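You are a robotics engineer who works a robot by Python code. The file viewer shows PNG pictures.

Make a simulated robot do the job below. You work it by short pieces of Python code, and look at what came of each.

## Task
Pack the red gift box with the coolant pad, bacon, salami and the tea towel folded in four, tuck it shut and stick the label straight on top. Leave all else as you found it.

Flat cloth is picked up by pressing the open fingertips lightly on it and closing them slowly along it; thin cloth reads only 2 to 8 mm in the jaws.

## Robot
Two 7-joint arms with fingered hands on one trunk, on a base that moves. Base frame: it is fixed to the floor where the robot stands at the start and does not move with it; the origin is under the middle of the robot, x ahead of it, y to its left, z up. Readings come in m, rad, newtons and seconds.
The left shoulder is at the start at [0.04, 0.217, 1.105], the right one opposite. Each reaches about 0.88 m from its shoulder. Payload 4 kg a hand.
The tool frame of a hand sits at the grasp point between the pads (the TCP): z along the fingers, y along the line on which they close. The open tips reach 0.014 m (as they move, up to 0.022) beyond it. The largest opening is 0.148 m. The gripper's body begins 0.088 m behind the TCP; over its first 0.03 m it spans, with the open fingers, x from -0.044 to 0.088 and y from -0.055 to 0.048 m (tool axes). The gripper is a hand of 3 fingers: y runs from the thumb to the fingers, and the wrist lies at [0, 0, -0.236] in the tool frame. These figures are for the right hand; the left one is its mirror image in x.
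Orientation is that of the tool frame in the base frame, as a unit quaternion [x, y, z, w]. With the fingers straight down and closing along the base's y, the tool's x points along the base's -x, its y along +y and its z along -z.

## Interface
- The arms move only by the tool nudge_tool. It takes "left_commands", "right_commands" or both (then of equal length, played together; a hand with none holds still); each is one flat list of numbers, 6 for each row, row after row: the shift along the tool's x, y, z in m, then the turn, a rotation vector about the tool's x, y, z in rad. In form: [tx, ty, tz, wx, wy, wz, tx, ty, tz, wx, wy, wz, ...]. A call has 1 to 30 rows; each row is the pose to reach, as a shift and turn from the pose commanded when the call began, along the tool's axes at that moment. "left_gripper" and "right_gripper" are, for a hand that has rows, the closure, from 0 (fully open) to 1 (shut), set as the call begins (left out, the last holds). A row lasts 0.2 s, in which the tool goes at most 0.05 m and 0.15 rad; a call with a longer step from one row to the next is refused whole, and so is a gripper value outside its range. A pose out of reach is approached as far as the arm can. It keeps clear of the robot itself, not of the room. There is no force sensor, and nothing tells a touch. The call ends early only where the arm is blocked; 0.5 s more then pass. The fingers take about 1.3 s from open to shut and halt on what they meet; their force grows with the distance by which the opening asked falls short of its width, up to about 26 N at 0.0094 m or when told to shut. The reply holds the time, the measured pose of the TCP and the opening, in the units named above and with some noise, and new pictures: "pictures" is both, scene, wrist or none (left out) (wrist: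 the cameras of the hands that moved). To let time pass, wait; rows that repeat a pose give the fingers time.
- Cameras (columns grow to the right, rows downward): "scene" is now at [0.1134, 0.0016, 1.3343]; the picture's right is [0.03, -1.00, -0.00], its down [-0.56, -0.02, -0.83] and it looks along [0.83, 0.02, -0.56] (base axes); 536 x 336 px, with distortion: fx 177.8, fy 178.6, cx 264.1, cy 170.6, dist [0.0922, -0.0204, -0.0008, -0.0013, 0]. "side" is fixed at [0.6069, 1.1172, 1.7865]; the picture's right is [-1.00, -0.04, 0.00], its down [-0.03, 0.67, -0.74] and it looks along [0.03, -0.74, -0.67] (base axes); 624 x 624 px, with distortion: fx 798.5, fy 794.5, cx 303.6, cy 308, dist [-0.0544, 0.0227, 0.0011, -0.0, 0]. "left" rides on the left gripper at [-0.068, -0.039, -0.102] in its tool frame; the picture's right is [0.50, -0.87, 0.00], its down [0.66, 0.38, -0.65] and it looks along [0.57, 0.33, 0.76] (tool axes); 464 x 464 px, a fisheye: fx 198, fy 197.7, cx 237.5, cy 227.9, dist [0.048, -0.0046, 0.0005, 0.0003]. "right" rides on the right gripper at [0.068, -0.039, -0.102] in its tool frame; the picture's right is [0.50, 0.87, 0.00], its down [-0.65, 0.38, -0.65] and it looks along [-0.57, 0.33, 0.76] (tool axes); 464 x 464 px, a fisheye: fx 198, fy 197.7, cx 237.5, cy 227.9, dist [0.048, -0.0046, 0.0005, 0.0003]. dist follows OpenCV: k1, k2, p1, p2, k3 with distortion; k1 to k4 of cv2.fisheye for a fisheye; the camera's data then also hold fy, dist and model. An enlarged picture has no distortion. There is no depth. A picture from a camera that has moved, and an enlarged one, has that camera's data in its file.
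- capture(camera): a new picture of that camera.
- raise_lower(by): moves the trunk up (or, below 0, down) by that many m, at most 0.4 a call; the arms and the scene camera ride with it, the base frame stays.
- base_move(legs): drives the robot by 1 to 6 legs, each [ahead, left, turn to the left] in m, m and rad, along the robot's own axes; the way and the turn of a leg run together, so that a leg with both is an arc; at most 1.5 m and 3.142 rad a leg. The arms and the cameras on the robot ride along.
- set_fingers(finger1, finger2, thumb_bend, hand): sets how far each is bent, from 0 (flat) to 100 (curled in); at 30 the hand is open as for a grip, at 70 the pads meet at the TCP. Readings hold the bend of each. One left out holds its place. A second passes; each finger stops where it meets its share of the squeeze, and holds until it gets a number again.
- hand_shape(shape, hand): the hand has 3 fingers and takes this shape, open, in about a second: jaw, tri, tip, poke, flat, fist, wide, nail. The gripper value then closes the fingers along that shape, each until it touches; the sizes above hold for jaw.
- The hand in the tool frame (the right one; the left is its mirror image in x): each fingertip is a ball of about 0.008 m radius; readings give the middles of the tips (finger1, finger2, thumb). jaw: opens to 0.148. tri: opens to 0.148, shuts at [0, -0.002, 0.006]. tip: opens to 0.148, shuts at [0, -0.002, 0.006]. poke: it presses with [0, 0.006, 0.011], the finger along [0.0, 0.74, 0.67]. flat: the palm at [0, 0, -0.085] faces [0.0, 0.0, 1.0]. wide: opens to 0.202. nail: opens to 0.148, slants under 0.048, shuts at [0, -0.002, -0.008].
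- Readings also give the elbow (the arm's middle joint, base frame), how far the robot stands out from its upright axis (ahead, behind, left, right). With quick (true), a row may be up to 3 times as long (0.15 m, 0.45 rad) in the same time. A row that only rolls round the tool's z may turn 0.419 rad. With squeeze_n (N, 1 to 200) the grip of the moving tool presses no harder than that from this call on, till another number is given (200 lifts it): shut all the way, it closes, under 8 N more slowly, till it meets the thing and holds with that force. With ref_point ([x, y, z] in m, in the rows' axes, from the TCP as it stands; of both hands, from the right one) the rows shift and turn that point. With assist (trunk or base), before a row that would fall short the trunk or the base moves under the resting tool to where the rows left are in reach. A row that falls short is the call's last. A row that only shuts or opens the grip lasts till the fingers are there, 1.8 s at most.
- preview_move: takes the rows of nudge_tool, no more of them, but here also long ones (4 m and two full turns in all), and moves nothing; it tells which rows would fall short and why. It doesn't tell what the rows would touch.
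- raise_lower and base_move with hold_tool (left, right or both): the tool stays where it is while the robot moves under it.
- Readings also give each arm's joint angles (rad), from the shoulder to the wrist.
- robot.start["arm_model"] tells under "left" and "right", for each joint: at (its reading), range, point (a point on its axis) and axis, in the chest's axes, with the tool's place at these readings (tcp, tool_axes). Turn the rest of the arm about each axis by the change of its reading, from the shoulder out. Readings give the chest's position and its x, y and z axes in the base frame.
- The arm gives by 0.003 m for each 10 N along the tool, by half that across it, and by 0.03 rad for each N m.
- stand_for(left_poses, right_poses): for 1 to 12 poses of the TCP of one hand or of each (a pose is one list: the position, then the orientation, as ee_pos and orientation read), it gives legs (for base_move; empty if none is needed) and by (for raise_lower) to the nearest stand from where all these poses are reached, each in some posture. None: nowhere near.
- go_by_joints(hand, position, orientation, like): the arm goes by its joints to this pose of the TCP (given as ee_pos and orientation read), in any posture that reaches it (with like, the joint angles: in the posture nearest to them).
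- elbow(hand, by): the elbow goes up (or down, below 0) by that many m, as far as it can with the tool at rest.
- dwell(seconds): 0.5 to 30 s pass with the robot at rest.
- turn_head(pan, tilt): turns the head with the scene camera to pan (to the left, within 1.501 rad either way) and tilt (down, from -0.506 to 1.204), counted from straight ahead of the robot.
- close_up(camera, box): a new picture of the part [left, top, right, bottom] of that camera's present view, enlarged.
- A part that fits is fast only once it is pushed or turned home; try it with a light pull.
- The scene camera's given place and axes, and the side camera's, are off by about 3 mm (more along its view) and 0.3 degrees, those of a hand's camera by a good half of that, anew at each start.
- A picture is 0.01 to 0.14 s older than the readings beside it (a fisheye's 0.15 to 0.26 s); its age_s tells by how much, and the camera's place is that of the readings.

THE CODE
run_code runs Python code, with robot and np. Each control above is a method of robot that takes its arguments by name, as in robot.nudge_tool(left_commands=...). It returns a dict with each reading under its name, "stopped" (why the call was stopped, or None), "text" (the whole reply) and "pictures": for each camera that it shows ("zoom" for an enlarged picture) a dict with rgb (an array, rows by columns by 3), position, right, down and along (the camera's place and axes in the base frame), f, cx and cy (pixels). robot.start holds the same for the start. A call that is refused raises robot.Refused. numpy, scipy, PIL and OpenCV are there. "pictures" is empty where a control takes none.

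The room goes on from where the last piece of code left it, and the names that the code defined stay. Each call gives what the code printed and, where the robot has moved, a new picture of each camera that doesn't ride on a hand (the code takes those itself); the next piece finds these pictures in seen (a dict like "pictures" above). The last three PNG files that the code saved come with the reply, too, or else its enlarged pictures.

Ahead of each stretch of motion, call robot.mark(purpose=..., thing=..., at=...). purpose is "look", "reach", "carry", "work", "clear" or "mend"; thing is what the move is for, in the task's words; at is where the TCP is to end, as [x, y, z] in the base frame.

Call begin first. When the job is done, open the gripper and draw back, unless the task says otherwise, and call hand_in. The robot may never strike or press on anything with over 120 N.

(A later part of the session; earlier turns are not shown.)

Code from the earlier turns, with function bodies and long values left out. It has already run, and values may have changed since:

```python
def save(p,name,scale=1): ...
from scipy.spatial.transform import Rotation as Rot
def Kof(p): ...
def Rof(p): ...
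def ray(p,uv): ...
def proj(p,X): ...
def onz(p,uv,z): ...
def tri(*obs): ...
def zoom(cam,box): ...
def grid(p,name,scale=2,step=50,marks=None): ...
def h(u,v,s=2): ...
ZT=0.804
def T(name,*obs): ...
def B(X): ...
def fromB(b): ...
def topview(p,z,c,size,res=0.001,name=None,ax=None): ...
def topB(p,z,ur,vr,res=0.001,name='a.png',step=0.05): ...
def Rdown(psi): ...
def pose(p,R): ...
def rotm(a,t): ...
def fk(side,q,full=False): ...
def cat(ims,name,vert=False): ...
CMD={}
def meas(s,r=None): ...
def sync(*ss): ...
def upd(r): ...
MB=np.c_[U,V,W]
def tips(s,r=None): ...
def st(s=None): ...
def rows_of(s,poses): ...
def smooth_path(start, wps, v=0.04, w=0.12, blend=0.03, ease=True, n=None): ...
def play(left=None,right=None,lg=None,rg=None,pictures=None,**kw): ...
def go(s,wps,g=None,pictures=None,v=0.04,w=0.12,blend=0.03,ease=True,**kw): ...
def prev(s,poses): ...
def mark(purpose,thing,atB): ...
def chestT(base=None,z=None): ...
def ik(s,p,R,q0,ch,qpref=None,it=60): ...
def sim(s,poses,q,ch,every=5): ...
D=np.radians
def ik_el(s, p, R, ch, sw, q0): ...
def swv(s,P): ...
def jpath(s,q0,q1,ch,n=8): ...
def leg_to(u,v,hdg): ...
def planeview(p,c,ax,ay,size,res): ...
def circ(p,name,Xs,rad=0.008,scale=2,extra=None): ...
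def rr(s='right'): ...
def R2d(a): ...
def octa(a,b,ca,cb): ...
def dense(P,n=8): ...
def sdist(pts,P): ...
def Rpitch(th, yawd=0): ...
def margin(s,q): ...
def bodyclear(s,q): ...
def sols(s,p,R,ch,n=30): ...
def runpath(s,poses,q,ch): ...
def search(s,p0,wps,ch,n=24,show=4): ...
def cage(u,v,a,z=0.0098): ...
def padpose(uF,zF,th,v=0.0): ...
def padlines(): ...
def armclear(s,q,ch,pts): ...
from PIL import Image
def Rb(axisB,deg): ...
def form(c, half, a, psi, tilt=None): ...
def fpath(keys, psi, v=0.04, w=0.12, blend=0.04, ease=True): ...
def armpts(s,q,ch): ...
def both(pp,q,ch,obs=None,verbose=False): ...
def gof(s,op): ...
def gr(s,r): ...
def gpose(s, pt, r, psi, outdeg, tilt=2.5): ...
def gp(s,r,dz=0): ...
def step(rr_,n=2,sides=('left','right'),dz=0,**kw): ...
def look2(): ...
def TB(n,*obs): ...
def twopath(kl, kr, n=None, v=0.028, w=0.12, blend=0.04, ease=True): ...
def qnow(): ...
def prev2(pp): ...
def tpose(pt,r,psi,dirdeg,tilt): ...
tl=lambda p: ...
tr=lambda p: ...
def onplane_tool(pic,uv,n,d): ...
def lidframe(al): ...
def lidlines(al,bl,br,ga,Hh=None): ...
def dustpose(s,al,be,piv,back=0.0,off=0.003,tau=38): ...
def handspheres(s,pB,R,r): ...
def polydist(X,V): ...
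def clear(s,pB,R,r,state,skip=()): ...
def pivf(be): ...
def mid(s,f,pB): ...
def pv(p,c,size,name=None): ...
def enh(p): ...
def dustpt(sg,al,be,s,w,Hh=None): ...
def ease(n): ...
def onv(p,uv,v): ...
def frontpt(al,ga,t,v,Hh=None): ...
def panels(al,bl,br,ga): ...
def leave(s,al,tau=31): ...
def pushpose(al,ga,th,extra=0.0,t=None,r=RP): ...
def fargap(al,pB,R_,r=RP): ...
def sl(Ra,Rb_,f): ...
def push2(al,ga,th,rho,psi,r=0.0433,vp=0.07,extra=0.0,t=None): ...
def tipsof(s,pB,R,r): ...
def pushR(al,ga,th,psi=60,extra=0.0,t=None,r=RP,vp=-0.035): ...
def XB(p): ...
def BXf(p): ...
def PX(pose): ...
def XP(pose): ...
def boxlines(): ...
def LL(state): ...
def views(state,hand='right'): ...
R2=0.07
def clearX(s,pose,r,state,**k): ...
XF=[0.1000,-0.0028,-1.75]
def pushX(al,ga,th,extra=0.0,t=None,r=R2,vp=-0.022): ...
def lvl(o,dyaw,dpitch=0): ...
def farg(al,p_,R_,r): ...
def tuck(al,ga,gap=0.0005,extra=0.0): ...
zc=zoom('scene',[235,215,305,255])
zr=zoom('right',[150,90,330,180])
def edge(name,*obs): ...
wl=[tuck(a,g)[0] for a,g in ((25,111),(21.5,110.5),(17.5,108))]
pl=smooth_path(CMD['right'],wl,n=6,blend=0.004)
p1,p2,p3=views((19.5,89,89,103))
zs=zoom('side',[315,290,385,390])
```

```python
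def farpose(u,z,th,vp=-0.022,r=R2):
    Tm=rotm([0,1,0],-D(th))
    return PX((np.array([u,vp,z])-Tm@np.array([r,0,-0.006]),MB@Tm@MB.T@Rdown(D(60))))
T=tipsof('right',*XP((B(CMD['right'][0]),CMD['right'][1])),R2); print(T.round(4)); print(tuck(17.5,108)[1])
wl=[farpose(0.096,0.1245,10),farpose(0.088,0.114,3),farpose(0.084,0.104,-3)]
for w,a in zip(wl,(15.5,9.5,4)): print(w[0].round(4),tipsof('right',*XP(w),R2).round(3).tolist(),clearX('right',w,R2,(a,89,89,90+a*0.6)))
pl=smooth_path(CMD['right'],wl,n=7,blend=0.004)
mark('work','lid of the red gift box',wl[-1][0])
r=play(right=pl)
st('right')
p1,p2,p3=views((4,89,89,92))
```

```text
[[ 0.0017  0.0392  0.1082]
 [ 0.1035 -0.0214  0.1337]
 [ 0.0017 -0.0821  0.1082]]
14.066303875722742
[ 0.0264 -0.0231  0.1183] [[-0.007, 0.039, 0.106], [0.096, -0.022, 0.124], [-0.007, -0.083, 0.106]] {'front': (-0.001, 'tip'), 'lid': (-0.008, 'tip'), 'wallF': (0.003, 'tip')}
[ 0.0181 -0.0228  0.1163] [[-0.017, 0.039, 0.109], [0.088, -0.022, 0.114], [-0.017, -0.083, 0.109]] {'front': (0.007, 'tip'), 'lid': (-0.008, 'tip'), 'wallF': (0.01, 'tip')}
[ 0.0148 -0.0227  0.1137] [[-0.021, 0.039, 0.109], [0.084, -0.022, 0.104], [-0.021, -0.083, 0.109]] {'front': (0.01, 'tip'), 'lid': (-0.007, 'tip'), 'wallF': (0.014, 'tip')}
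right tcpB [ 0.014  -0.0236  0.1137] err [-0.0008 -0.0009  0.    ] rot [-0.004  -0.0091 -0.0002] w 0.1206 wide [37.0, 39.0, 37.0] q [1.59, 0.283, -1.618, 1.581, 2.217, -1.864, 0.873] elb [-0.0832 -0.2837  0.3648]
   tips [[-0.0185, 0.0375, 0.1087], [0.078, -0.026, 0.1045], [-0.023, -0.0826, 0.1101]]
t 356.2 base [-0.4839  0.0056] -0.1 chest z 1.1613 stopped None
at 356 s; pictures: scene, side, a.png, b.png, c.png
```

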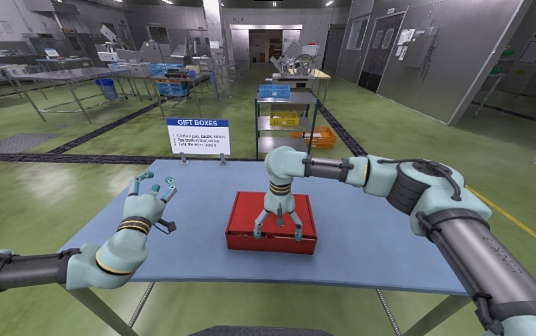

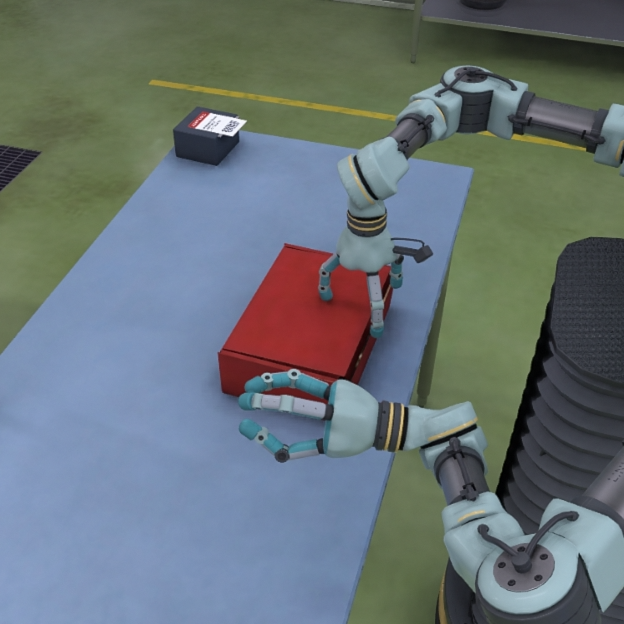

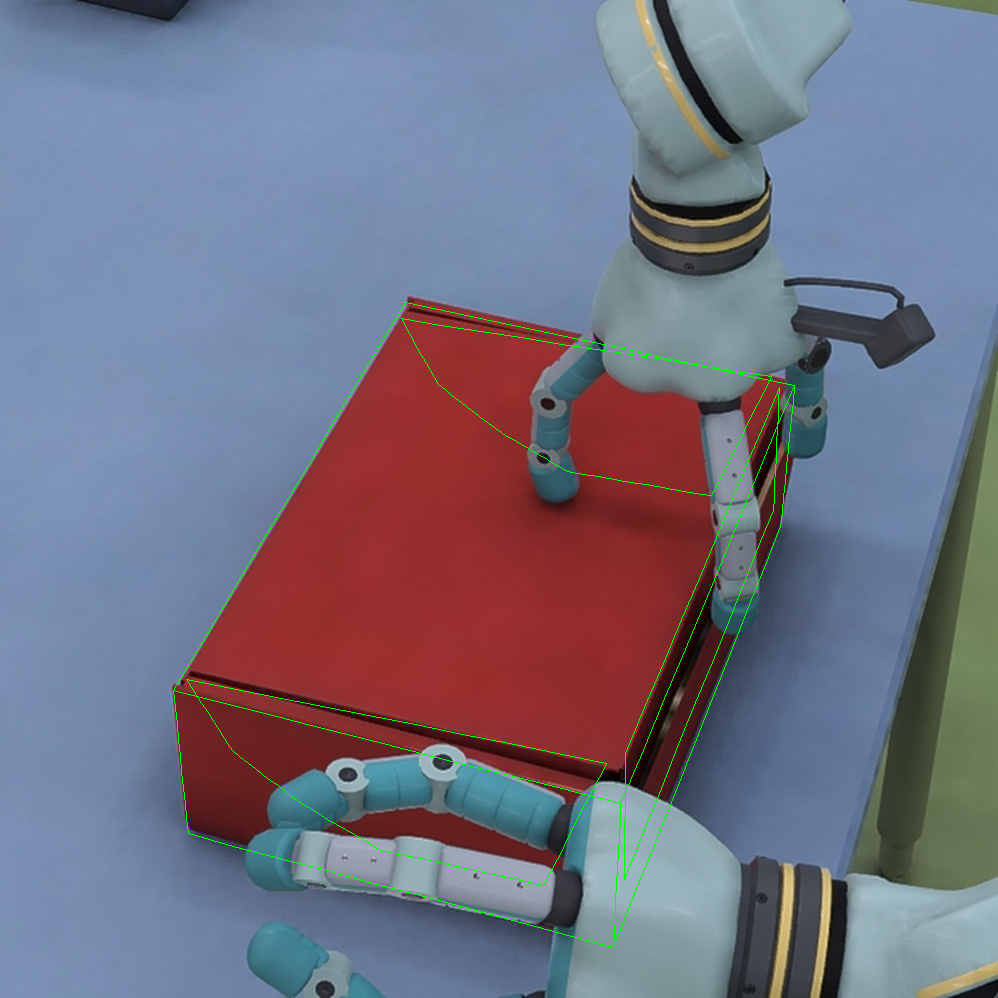

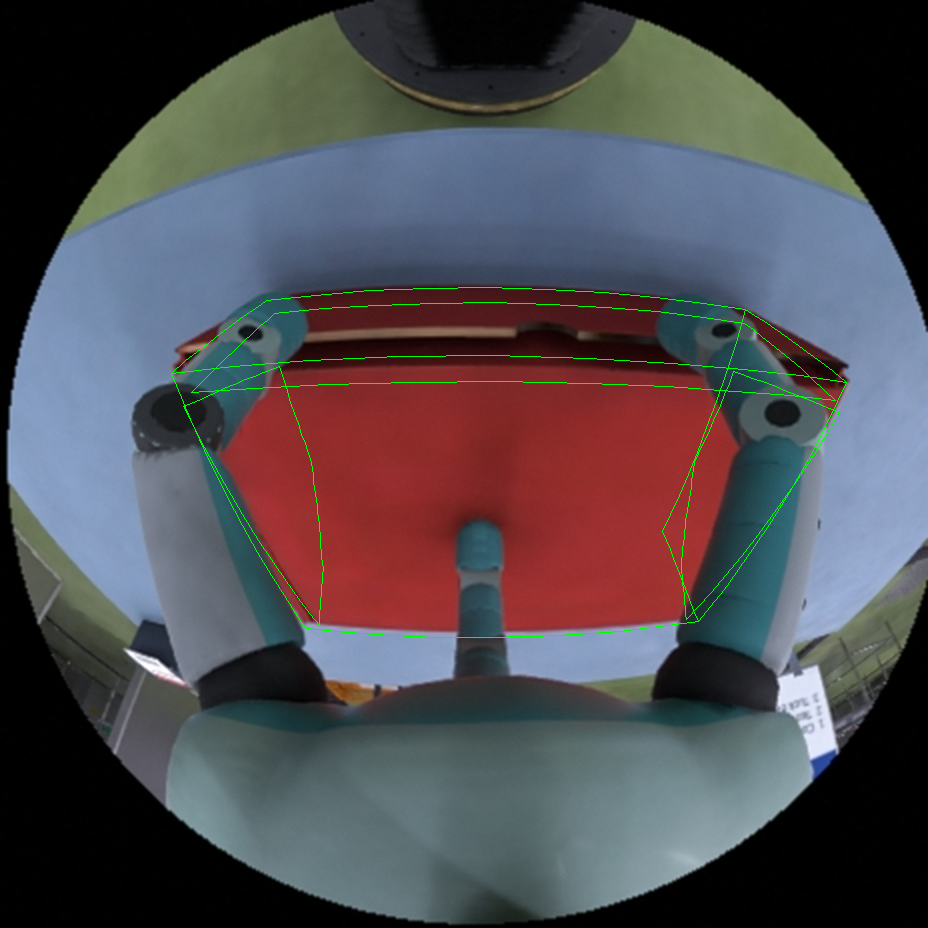

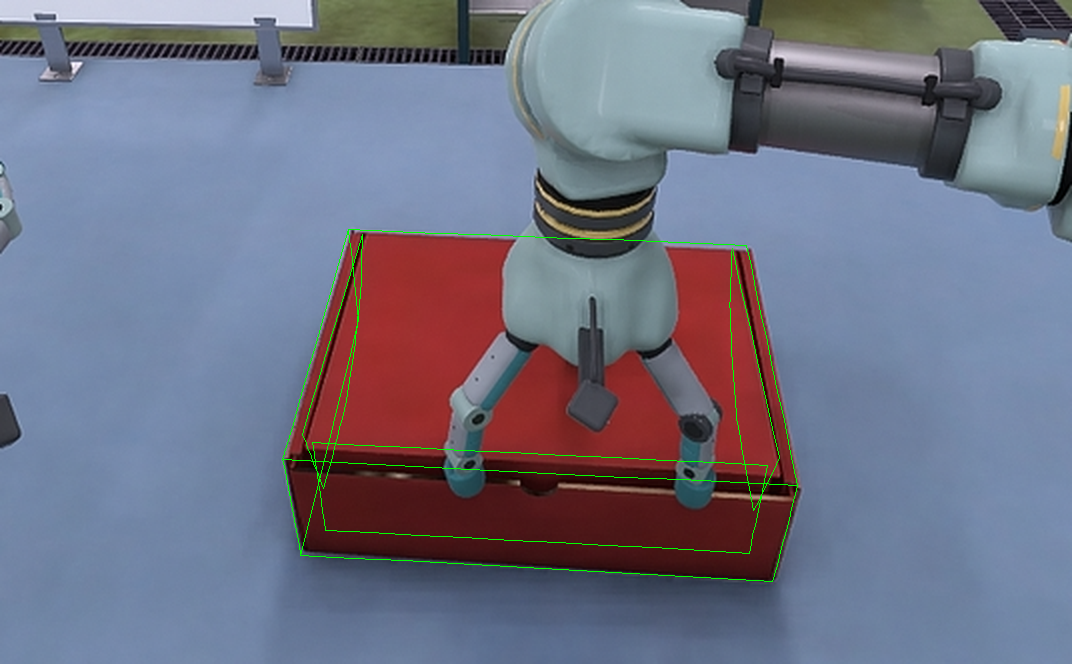

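```python
zs=zoom('side',[320,255,410,400]); save(zs,'a.png',1.8)
z1=zoom('scene',[215,215,265,258]); z2=zoom('scene',[280,218,330,261])
Image.fromarray(np.vstack([z1['rgb'],z2['rgb']])).resize((1072,1328*z1['rgb'].shape[0]//332 if False else 4*z1['rgb'].shape[0]),Image.LANCZOS).save('c.png')
zr=zoom('right',[60,130,200,230]); zr2=zoom('right',[320,130,460,230])
Image.fromarray(np.hstack([zr['rgb'],zr2['rgb']])).resize((1500,750),Image.LANCZOS).save('b.png')
```

```text
at 356 s; pictures: a.png, c.png, b.png
```

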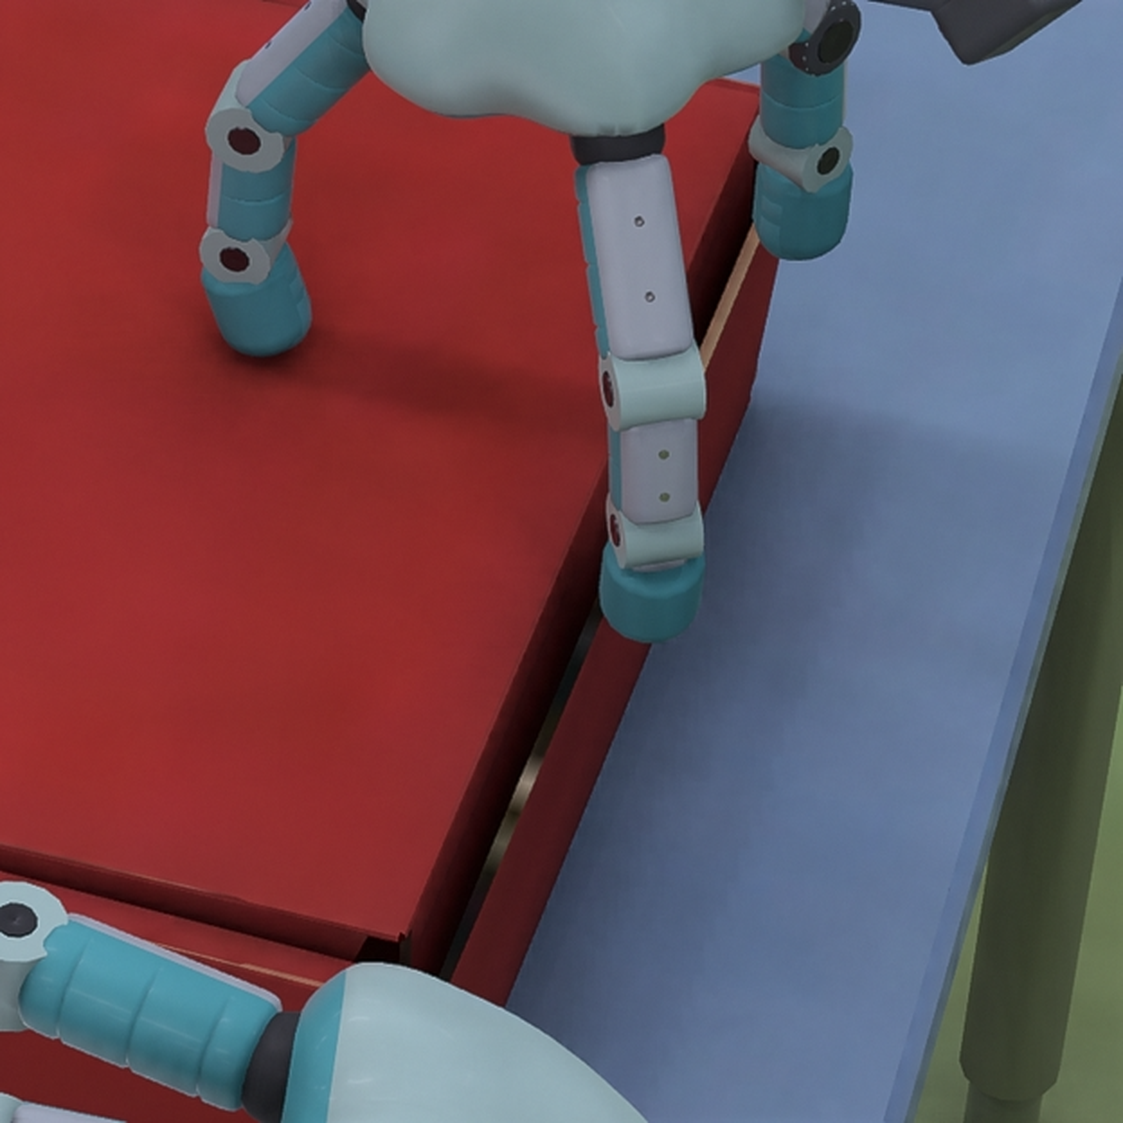

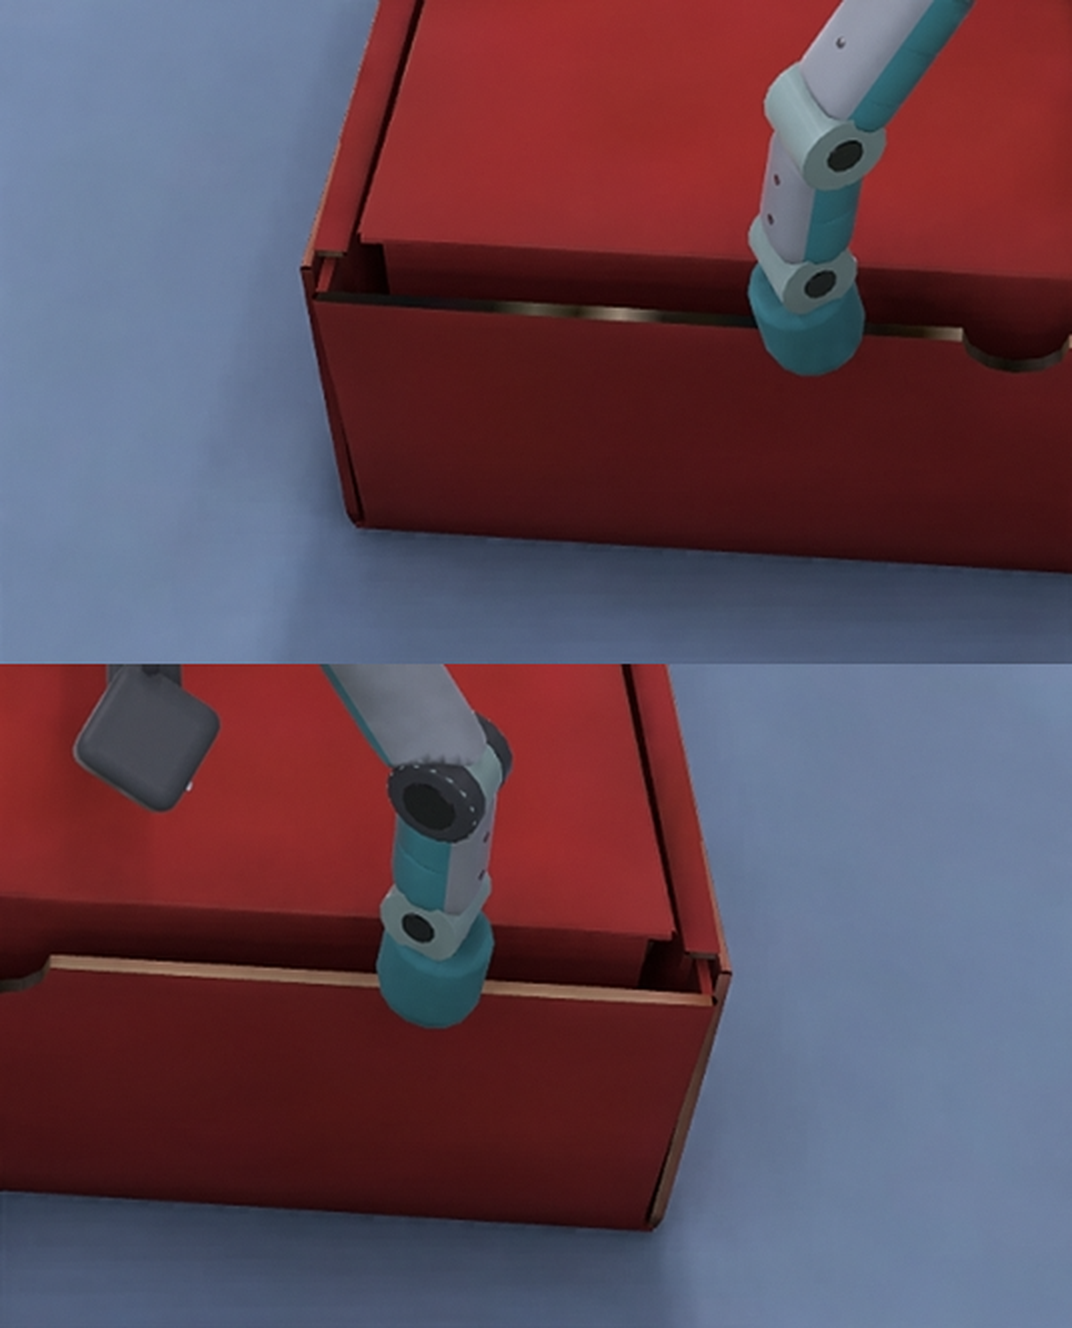

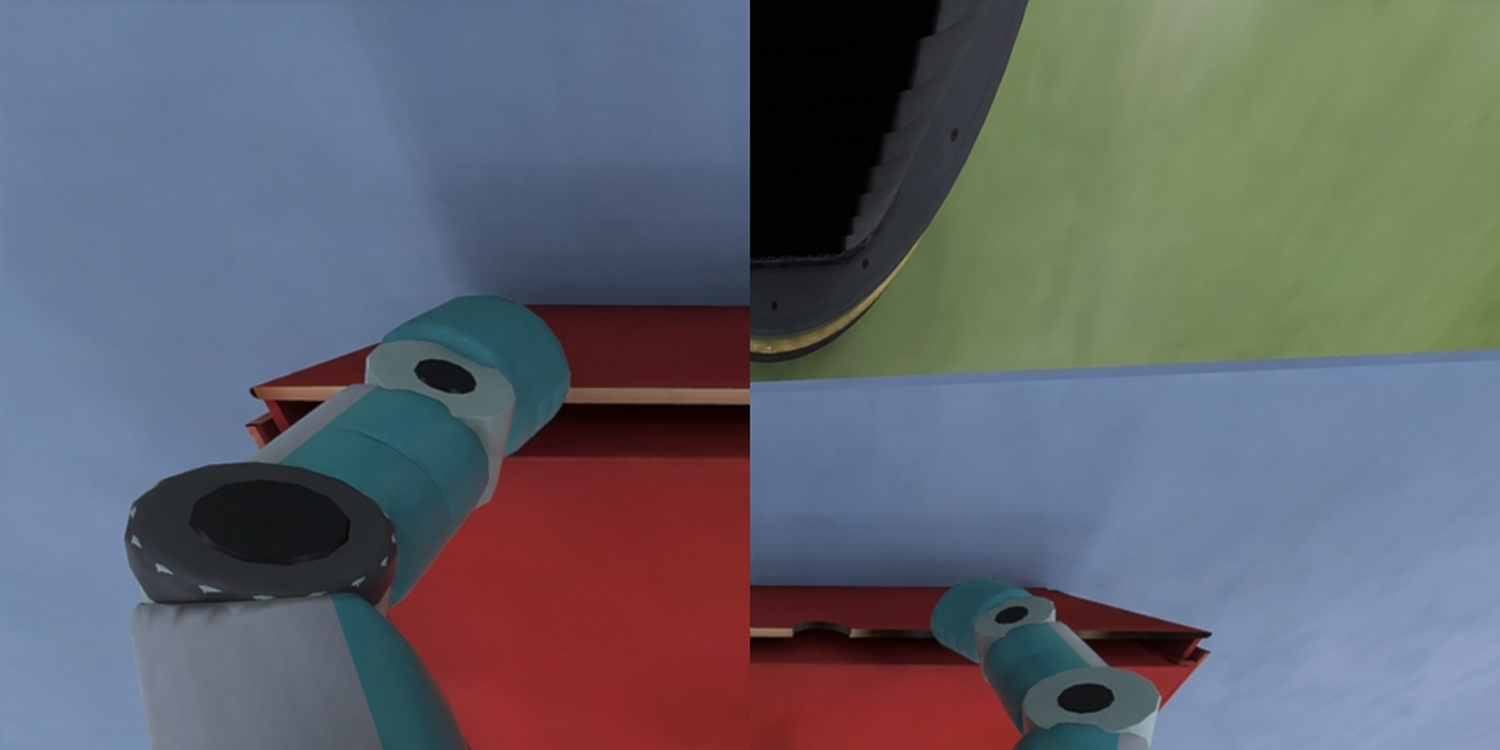

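```python
zr=zoom('right',[170,130,310,230]); save(zr,'b.png',2)
edge('rim outer',(zs,h(520,815,1.8)),(z1,h(620,321)))
edge('rim inner',(zs,h(505,812,1.8)),(z1,h(620,308)))
edge('lid edge',(zs,h(480,760,1.8)),(z1,h(620,256)))
edge('wall bottom',(zs,h(575,840,1.8)),(z1,h(620,545)))
print('side wall front top L',BXf(B(onz(z1,h(302,266),ZT+0.092))),'R',BXf(B(onz(z2,h(730,973-664),ZT+0.092))))
print([BXf(t_).round(4) for t_ in tips('right')])
```

```text
rim outer [-0.0106  0.0918] [-0. -0.]
rim inner [-0.0075  0.0918] [-0.  0.]
lid edge [-0.0003  0.099 ] [0. 0.]
wall bottom [-0.0041  0.0028] [-0. -0.]
side wall front top L [-0.0013  0.1476  0.092 ] R [-0.0049 -0.1495  0.092 ]
[array([-0.0206,  0.0371,  0.1087]), array([ 0.0777, -0.0234,  0.1045]), array([-0.0215, -0.083 ,  0.1101])]
at 356 s; pictures: b.png
```

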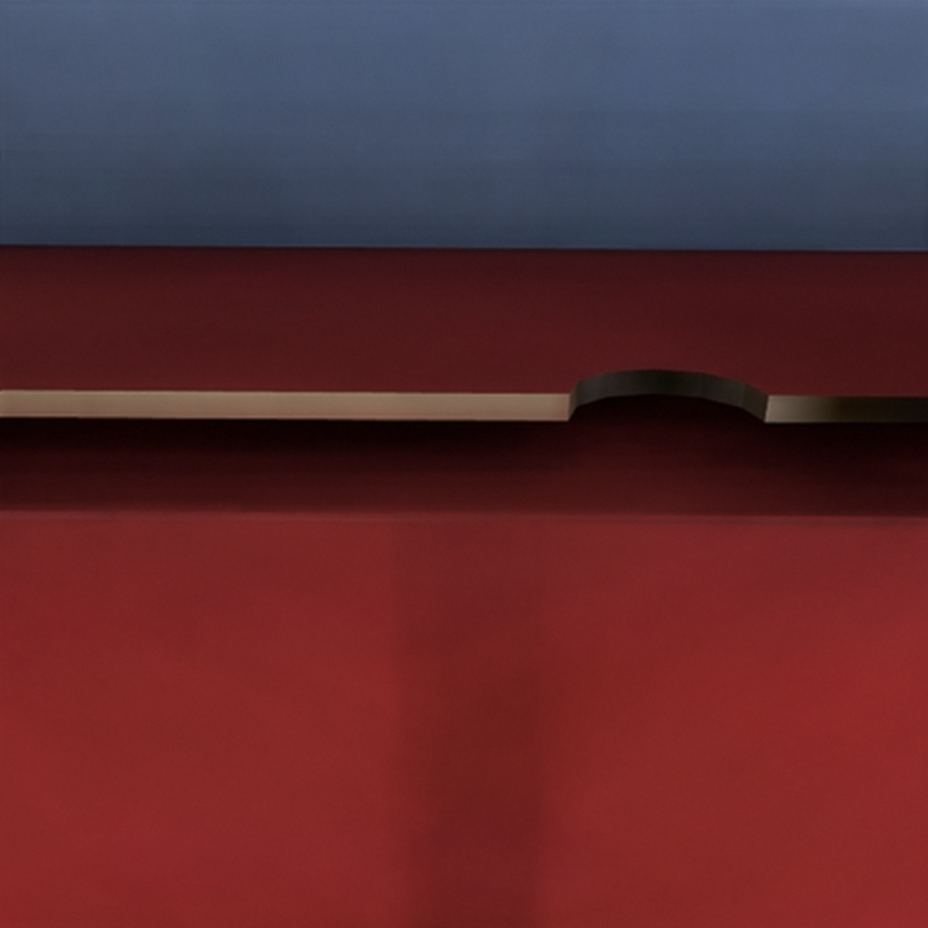

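```python
wl=[farpose(0.080,0.1025,-2),farpose(0.0785,0.1005,3),farpose(0.0785,0.0995,9)]
for w in wl: print(tipsof('right',*XP(w),R2).round(4).tolist())
pl=smooth_path(CMD['right'],wl,n=4,blend=0.003)
mark('work','lid of the red gift box',wl[-1][0])
r=play(right=pl)
st('right'); print([BXf(t_).round(4) for t_ in tips('right')])
def closeups():
    global zs,z1,z2
    zs=zoom('side',[320,255,410,400]); save(zs,'a.png',1.5)
    z1=zoom('scene',[215,215,265,258]); z2=zoom('scene',[280,218,330,261])
    Image.fromarray(np.vstack([z1['rgb'],z2['rgb']])).resize((1072,4*z1['rgb'].shape[0]),Image.LANCZOS).save('c.png')
    save(robot.capture(camera='right')['pictures']['right'],'b.png',2)
closeups()
```

```text
[[-0.0249, 0.0386, 0.1062], [0.08, -0.022, 0.1025], [-0.0249, -0.0826, 0.1062]]
[[-0.0264, 0.0386, 0.095], [0.0785, -0.022, 0.1005], [-0.0264, -0.0826, 0.095]]
[[-0.0252, 0.0386, 0.0831], [0.0785, -0.022, 0.0995], [-0.0252, -0.0826, 0.0831]]
right tcpB [ 0.0063 -0.023   0.0948] err [-0.0025 -0.0004  0.0003] rot [-0.0017 -0.0103  0.0019] w 0.1234 wide [37.0, 36.0, 37.0] q [1.566, 0.318, -1.656, 1.812, 1.932, -1.787, 1.052] elb [-0.0896 -0.297   0.3532]
   tips [[-0.0242, 0.0381, 0.0826], [0.0766, -0.0255, 0.0998], [-0.0294, -0.0819, 0.0841]]
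t 357.4 base [-0.4839  0.0056] -0.1 chest z 1.1609 stopped None
[array([-0.0264,  0.0376,  0.0826]), array([ 0.0763, -0.0229,  0.0998]), array([-0.0279, -0.0825,  0.0841])]
at 357 s; pictures: scene, side, a.png, c.png, b.png
```

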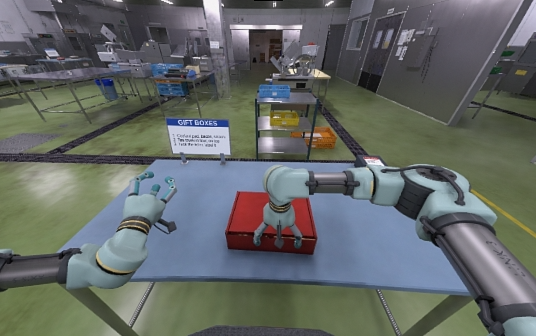

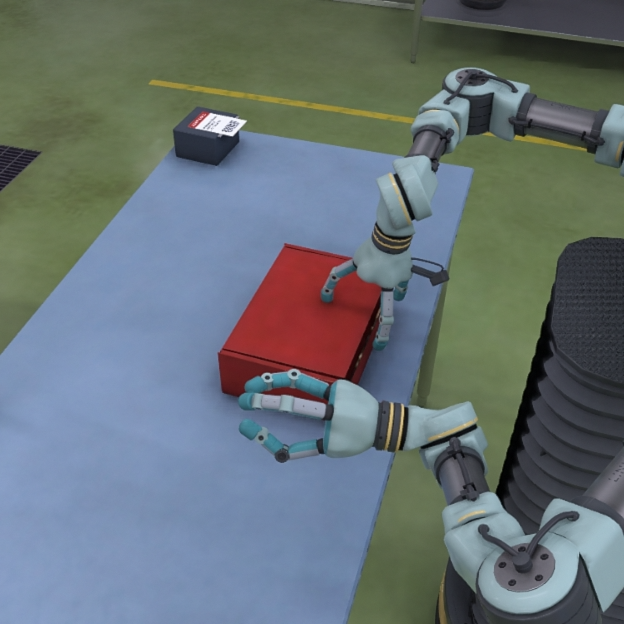

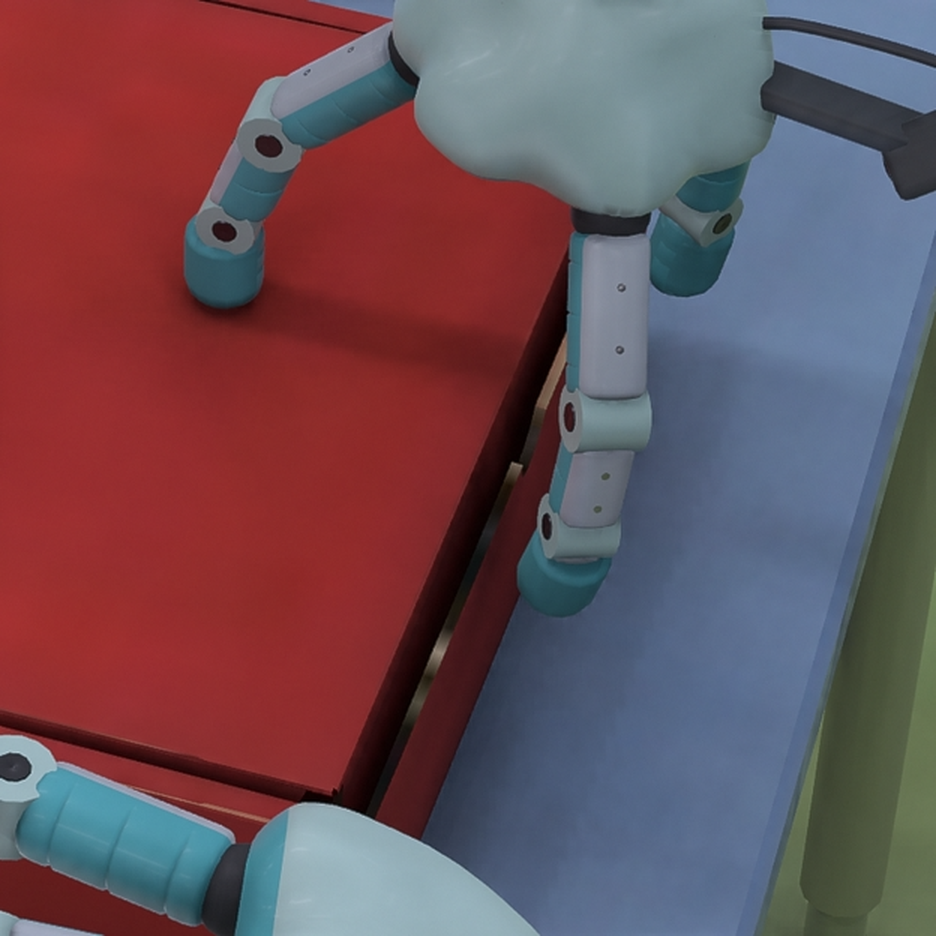

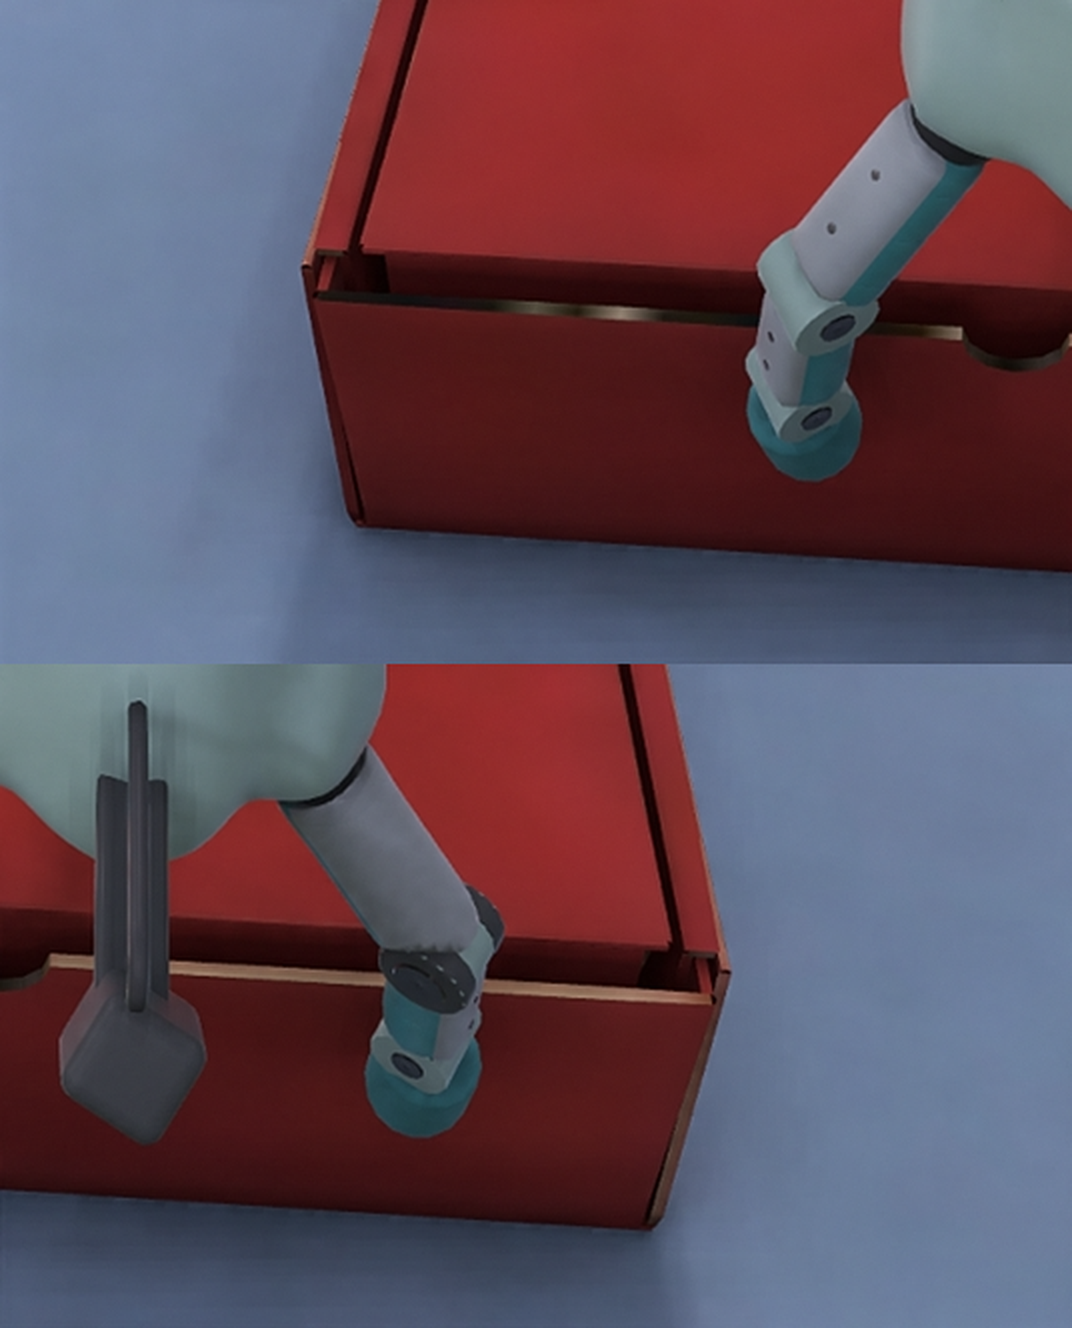

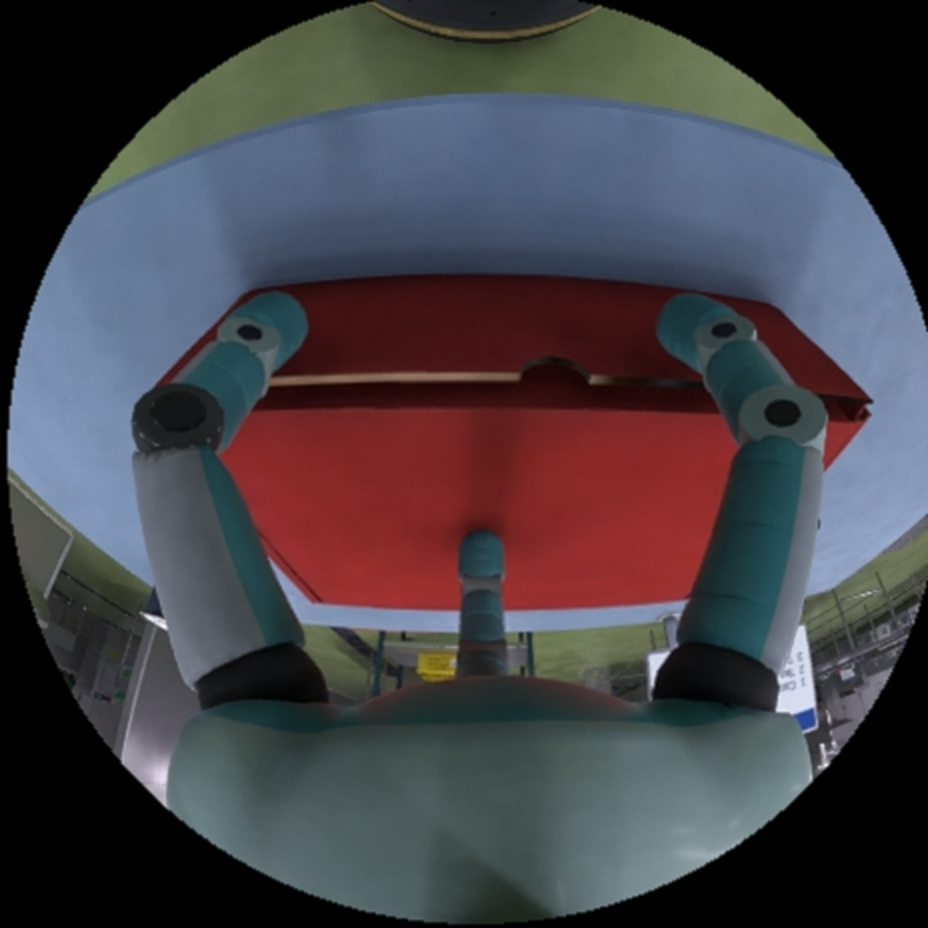

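```python
R3=0.061
w=farpose(0.0785,0.098,9.5,r=R3); print(tipsof('right',*XP(w),R3).round(4).tolist())
pl=smooth_path(CMD['right'],[w],n=4)
mark('work','front wall of the red gift box',w[0])
r=play(right=pl,rg=gr('right',R3),squeeze_n=7)
st('right'); print([BXf(t_).round(4) for t_ in tips('right')])
closeups()
```

```text
[[-0.0117, 0.0308, 0.0829], [0.0785, -0.022, 0.098], [-0.0117, -0.0748, 0.0829]]
right tcpB [ 0.0139 -0.0234  0.0941] err [-0.0038 -0.0006  0.0003] rot [ 0.0008 -0.002   0.002 ] w 0.0998 wide [45.0, 45.0, 41.0] q [1.559, 0.312, -1.651, 1.778, 1.925, -1.784, 1.023] elb [-0.088  -0.2935  0.3486]
   tips [[-0.0118, 0.0237, 0.0828], [0.0676, -0.0249, 0.0973], [-0.0157, -0.0728, 0.0831]]
t 358.8 base [-0.4839  0.0056] -0.1 chest z 1.1609 stopped None
[array([-0.0135,  0.0236,  0.0828]), array([ 0.0673, -0.0226,  0.0973]), array([-0.0145, -0.073 ,  0.0831])]
at 359 s; pictures: scene, side, a.png, c.png, b.png
```

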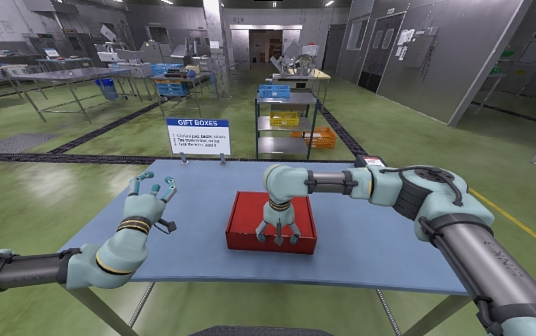

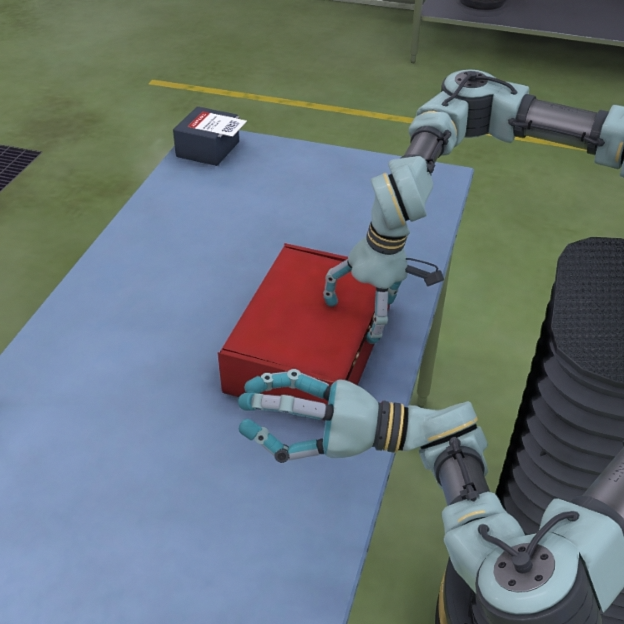

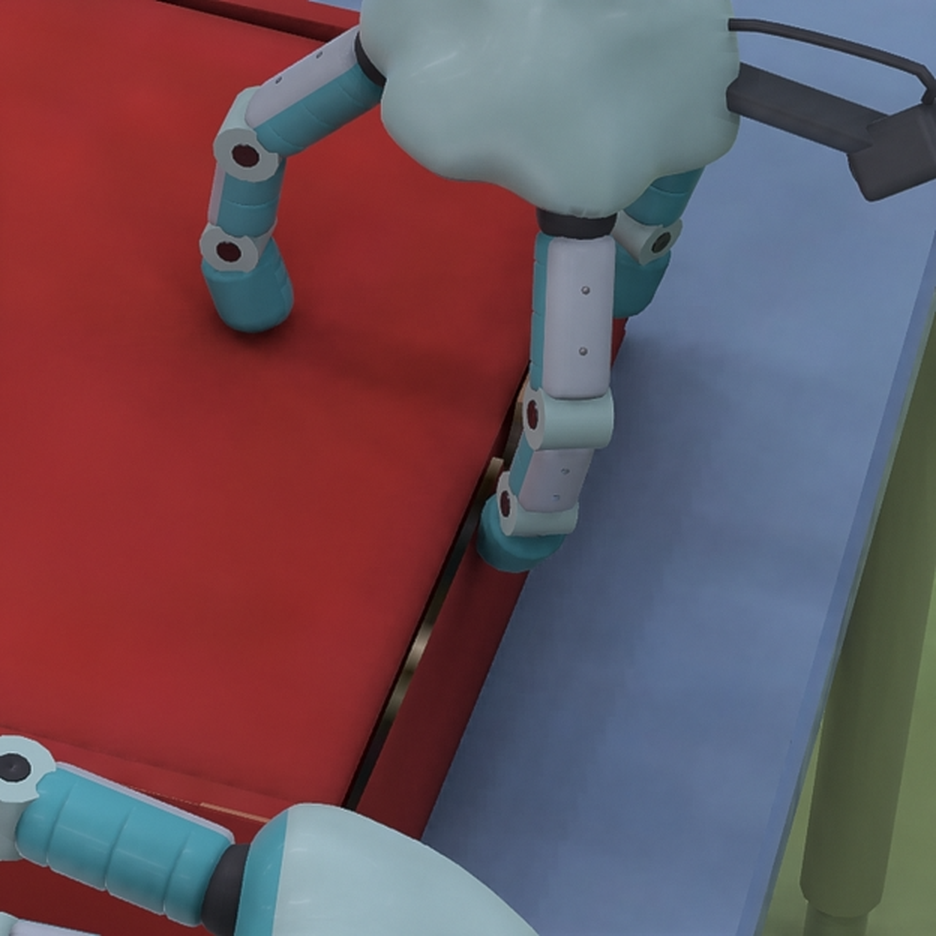

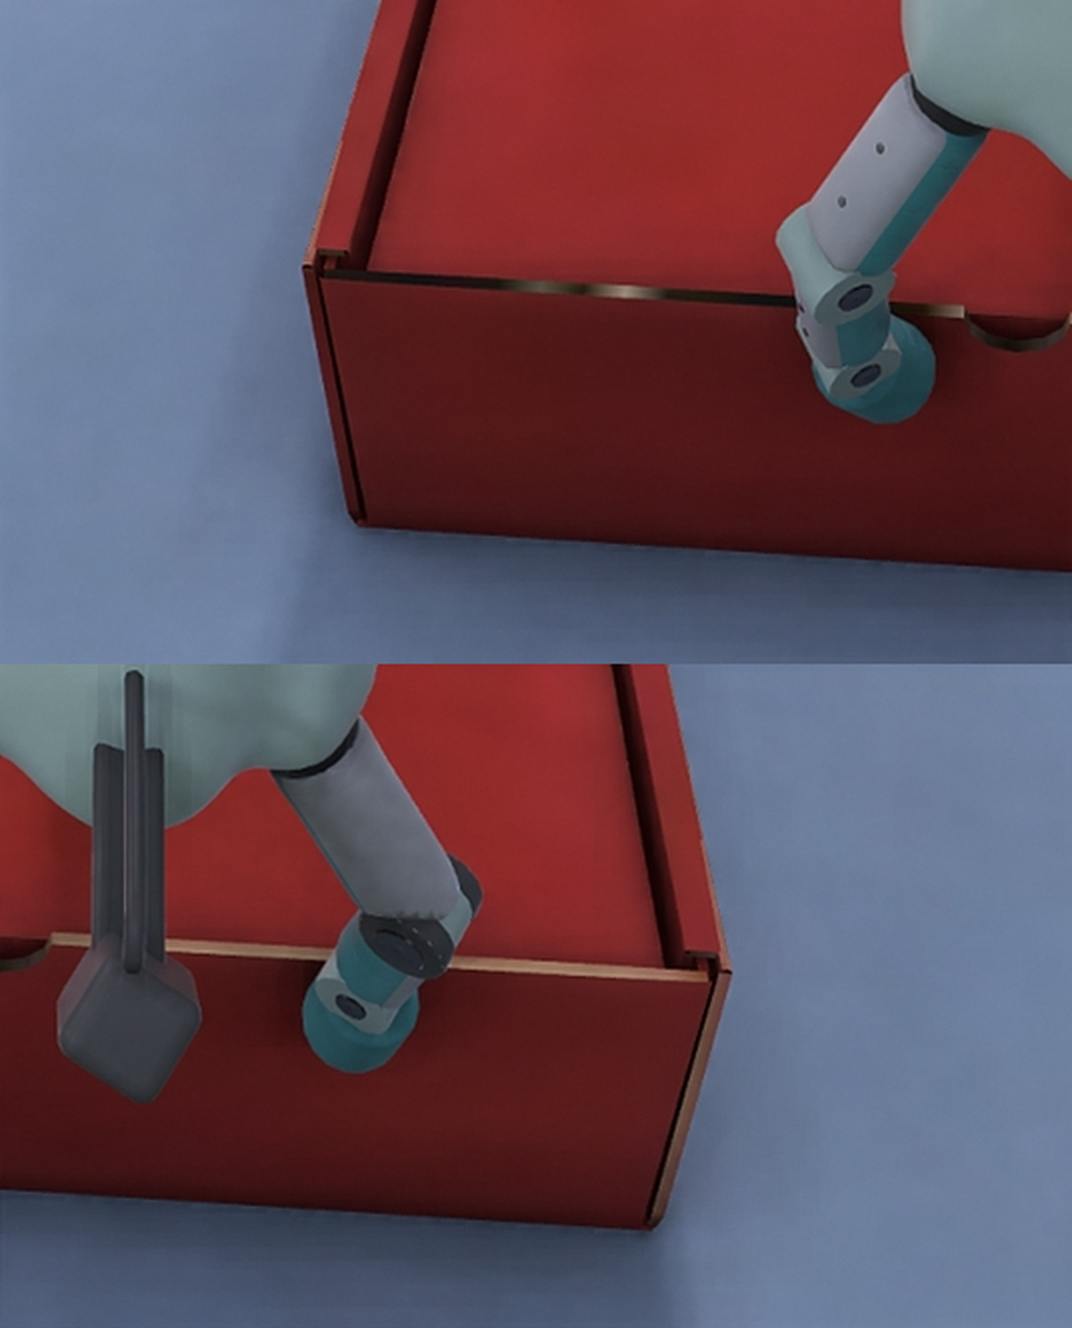

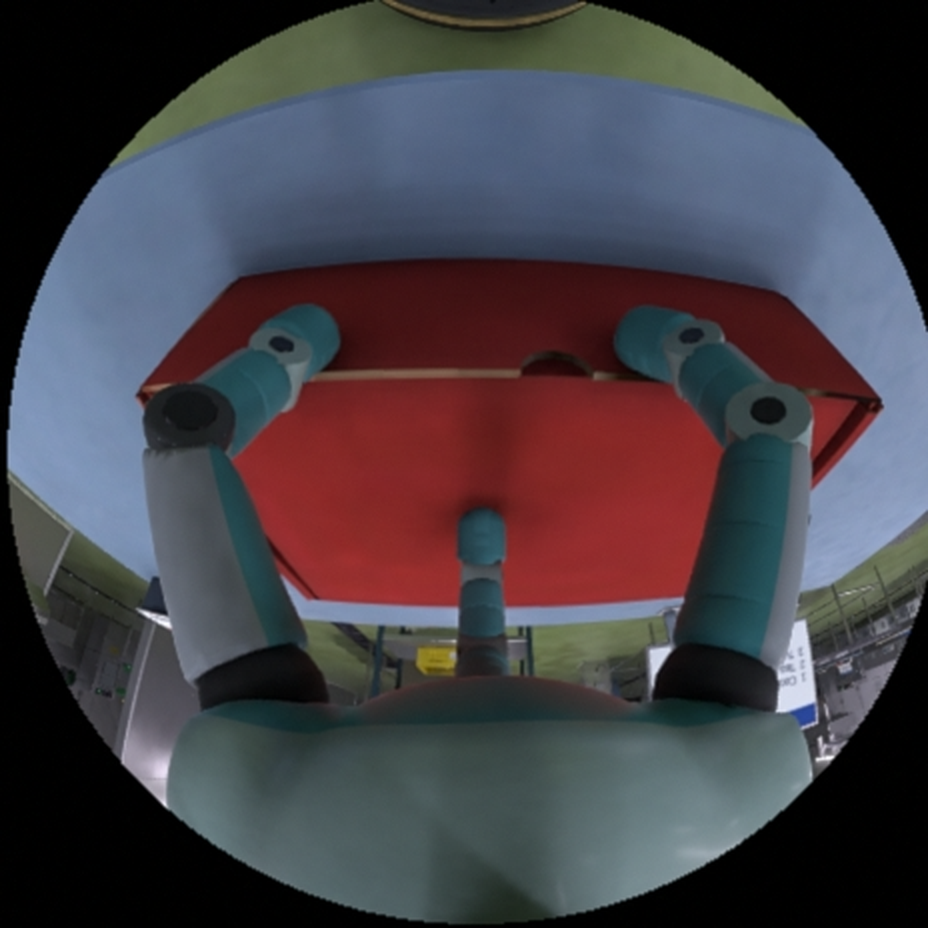

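```python
zl=zoom('side',[168,100,255,170]); save(zl,'a.png',1.6)
cur=(B(CMD['right'][0]),CMD['right'][1])
base2=(-0.375,-0.325,0)
d=np.array([base2[0]+0.4839,base2[1]-0.0056,0])
for roll,name in ((0,'thumb up'),(120,'a'),(-120,'b')):
    Rg=Rpitch(12,-5)@rotm([0,0,1],D(roll))
    camB=MB.T@Rg@np.array([0.068,-0.039,-0.102])
    P1=np.array([0.365,-0.553,0.125])-d
    wl=[(cur[0]+[-0.004,0,0.012],cur[1]),(cur[0]+[0.0,-0.01,0.055],cur[1]),(np.array([0.1,-0.12,0.19]),sl(cur[1],Rg,0.4)),(P1+[-0.04,0.015,0.04],sl(cur[1],Rg,0.8)),(P1,Rg)]
    pl=smooth_path(CMD['right'],wl,v=0.04,w=0.13,blend=0.02)
    m,j,E,bc,qs=runpath('right',pl,qnow()['right'],chestT()); qs=np.array(qs)
    print(name,'cam',camB.round(3),'turn %.0f n %d margin %.2f jump %.2f err %.3f body %.3f travel %.1f'%(np.degrees(Rot.from_matrix(cur[1].T@Rg).magnitude()),len(pl),m,j,E,bc,np.abs(np.diff(qs,axis=0)).sum()),qs[-1].round(2))
    ch2=chestT(base=base2)
    pg=smooth_path((fromB(P1+d),Rg),[(np.array([0.451,-0.56,0.07]),Rg)])
    m,j,E,bc,q2=runpath('right',pg,qs[-1],ch2); print('    grasp margin %.2f err %.3f'%(m,E),q2[-1].round(2), ik('right',*pg[-1],q2[-1],ch2)[2][[3,4,5]].round(2).tolist())
```

```text
thumb up cam [-0.097 -0.06   0.059] turn 129 n 21 margin 0.50 jump 0.16 err 0.000 body 0.169 travel 6.5 [ 1.49  0.58 -2.07  1.55  0.22 -1.24 -0.72]
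    grasp margin 0.45 err 0.000 [ 1.36  0.32 -2.12  0.88  0.01 -0.79 -0.66] [[0.0, -0.63, 0.27], [0.09, -0.62, 0.23], [0.22, -0.54, 0.12]]
a cam [-0.116  0.01  -0.055] turn 69 n 13 margin 0.56 jump 0.26 err 0.000 body 0.170 travel 4.7 [ 1.19  0.64 -1.57  1.55  0.13 -1.18  0.98]
    grasp margin 0.78 err 0.000 [ 1.18  0.38 -1.63  0.88 -0.14 -0.72  1.06] [[-0.01, -0.65, 0.23], [0.07, -0.63, 0.19], [0.22, -0.54, 0.12]]
b cam [-0.085  0.075  0.06 ] turn 133 n 22 margin 0.52 jump 0.14 err 0.000 body 0.140 travel 7.5 [ 0.79  0.51 -0.87  1.55  0.04 -1.05  2.48]
    grasp margin 0.43 err 0.000 [ 0.94  0.3  -0.92  0.88 -0.3  -0.58  2.57] [[-0.04, -0.63, 0.16], [0.05, -0.61, 0.14], [0.22, -0.54, 0.12]]
at 359 s; pictures: a.png
```

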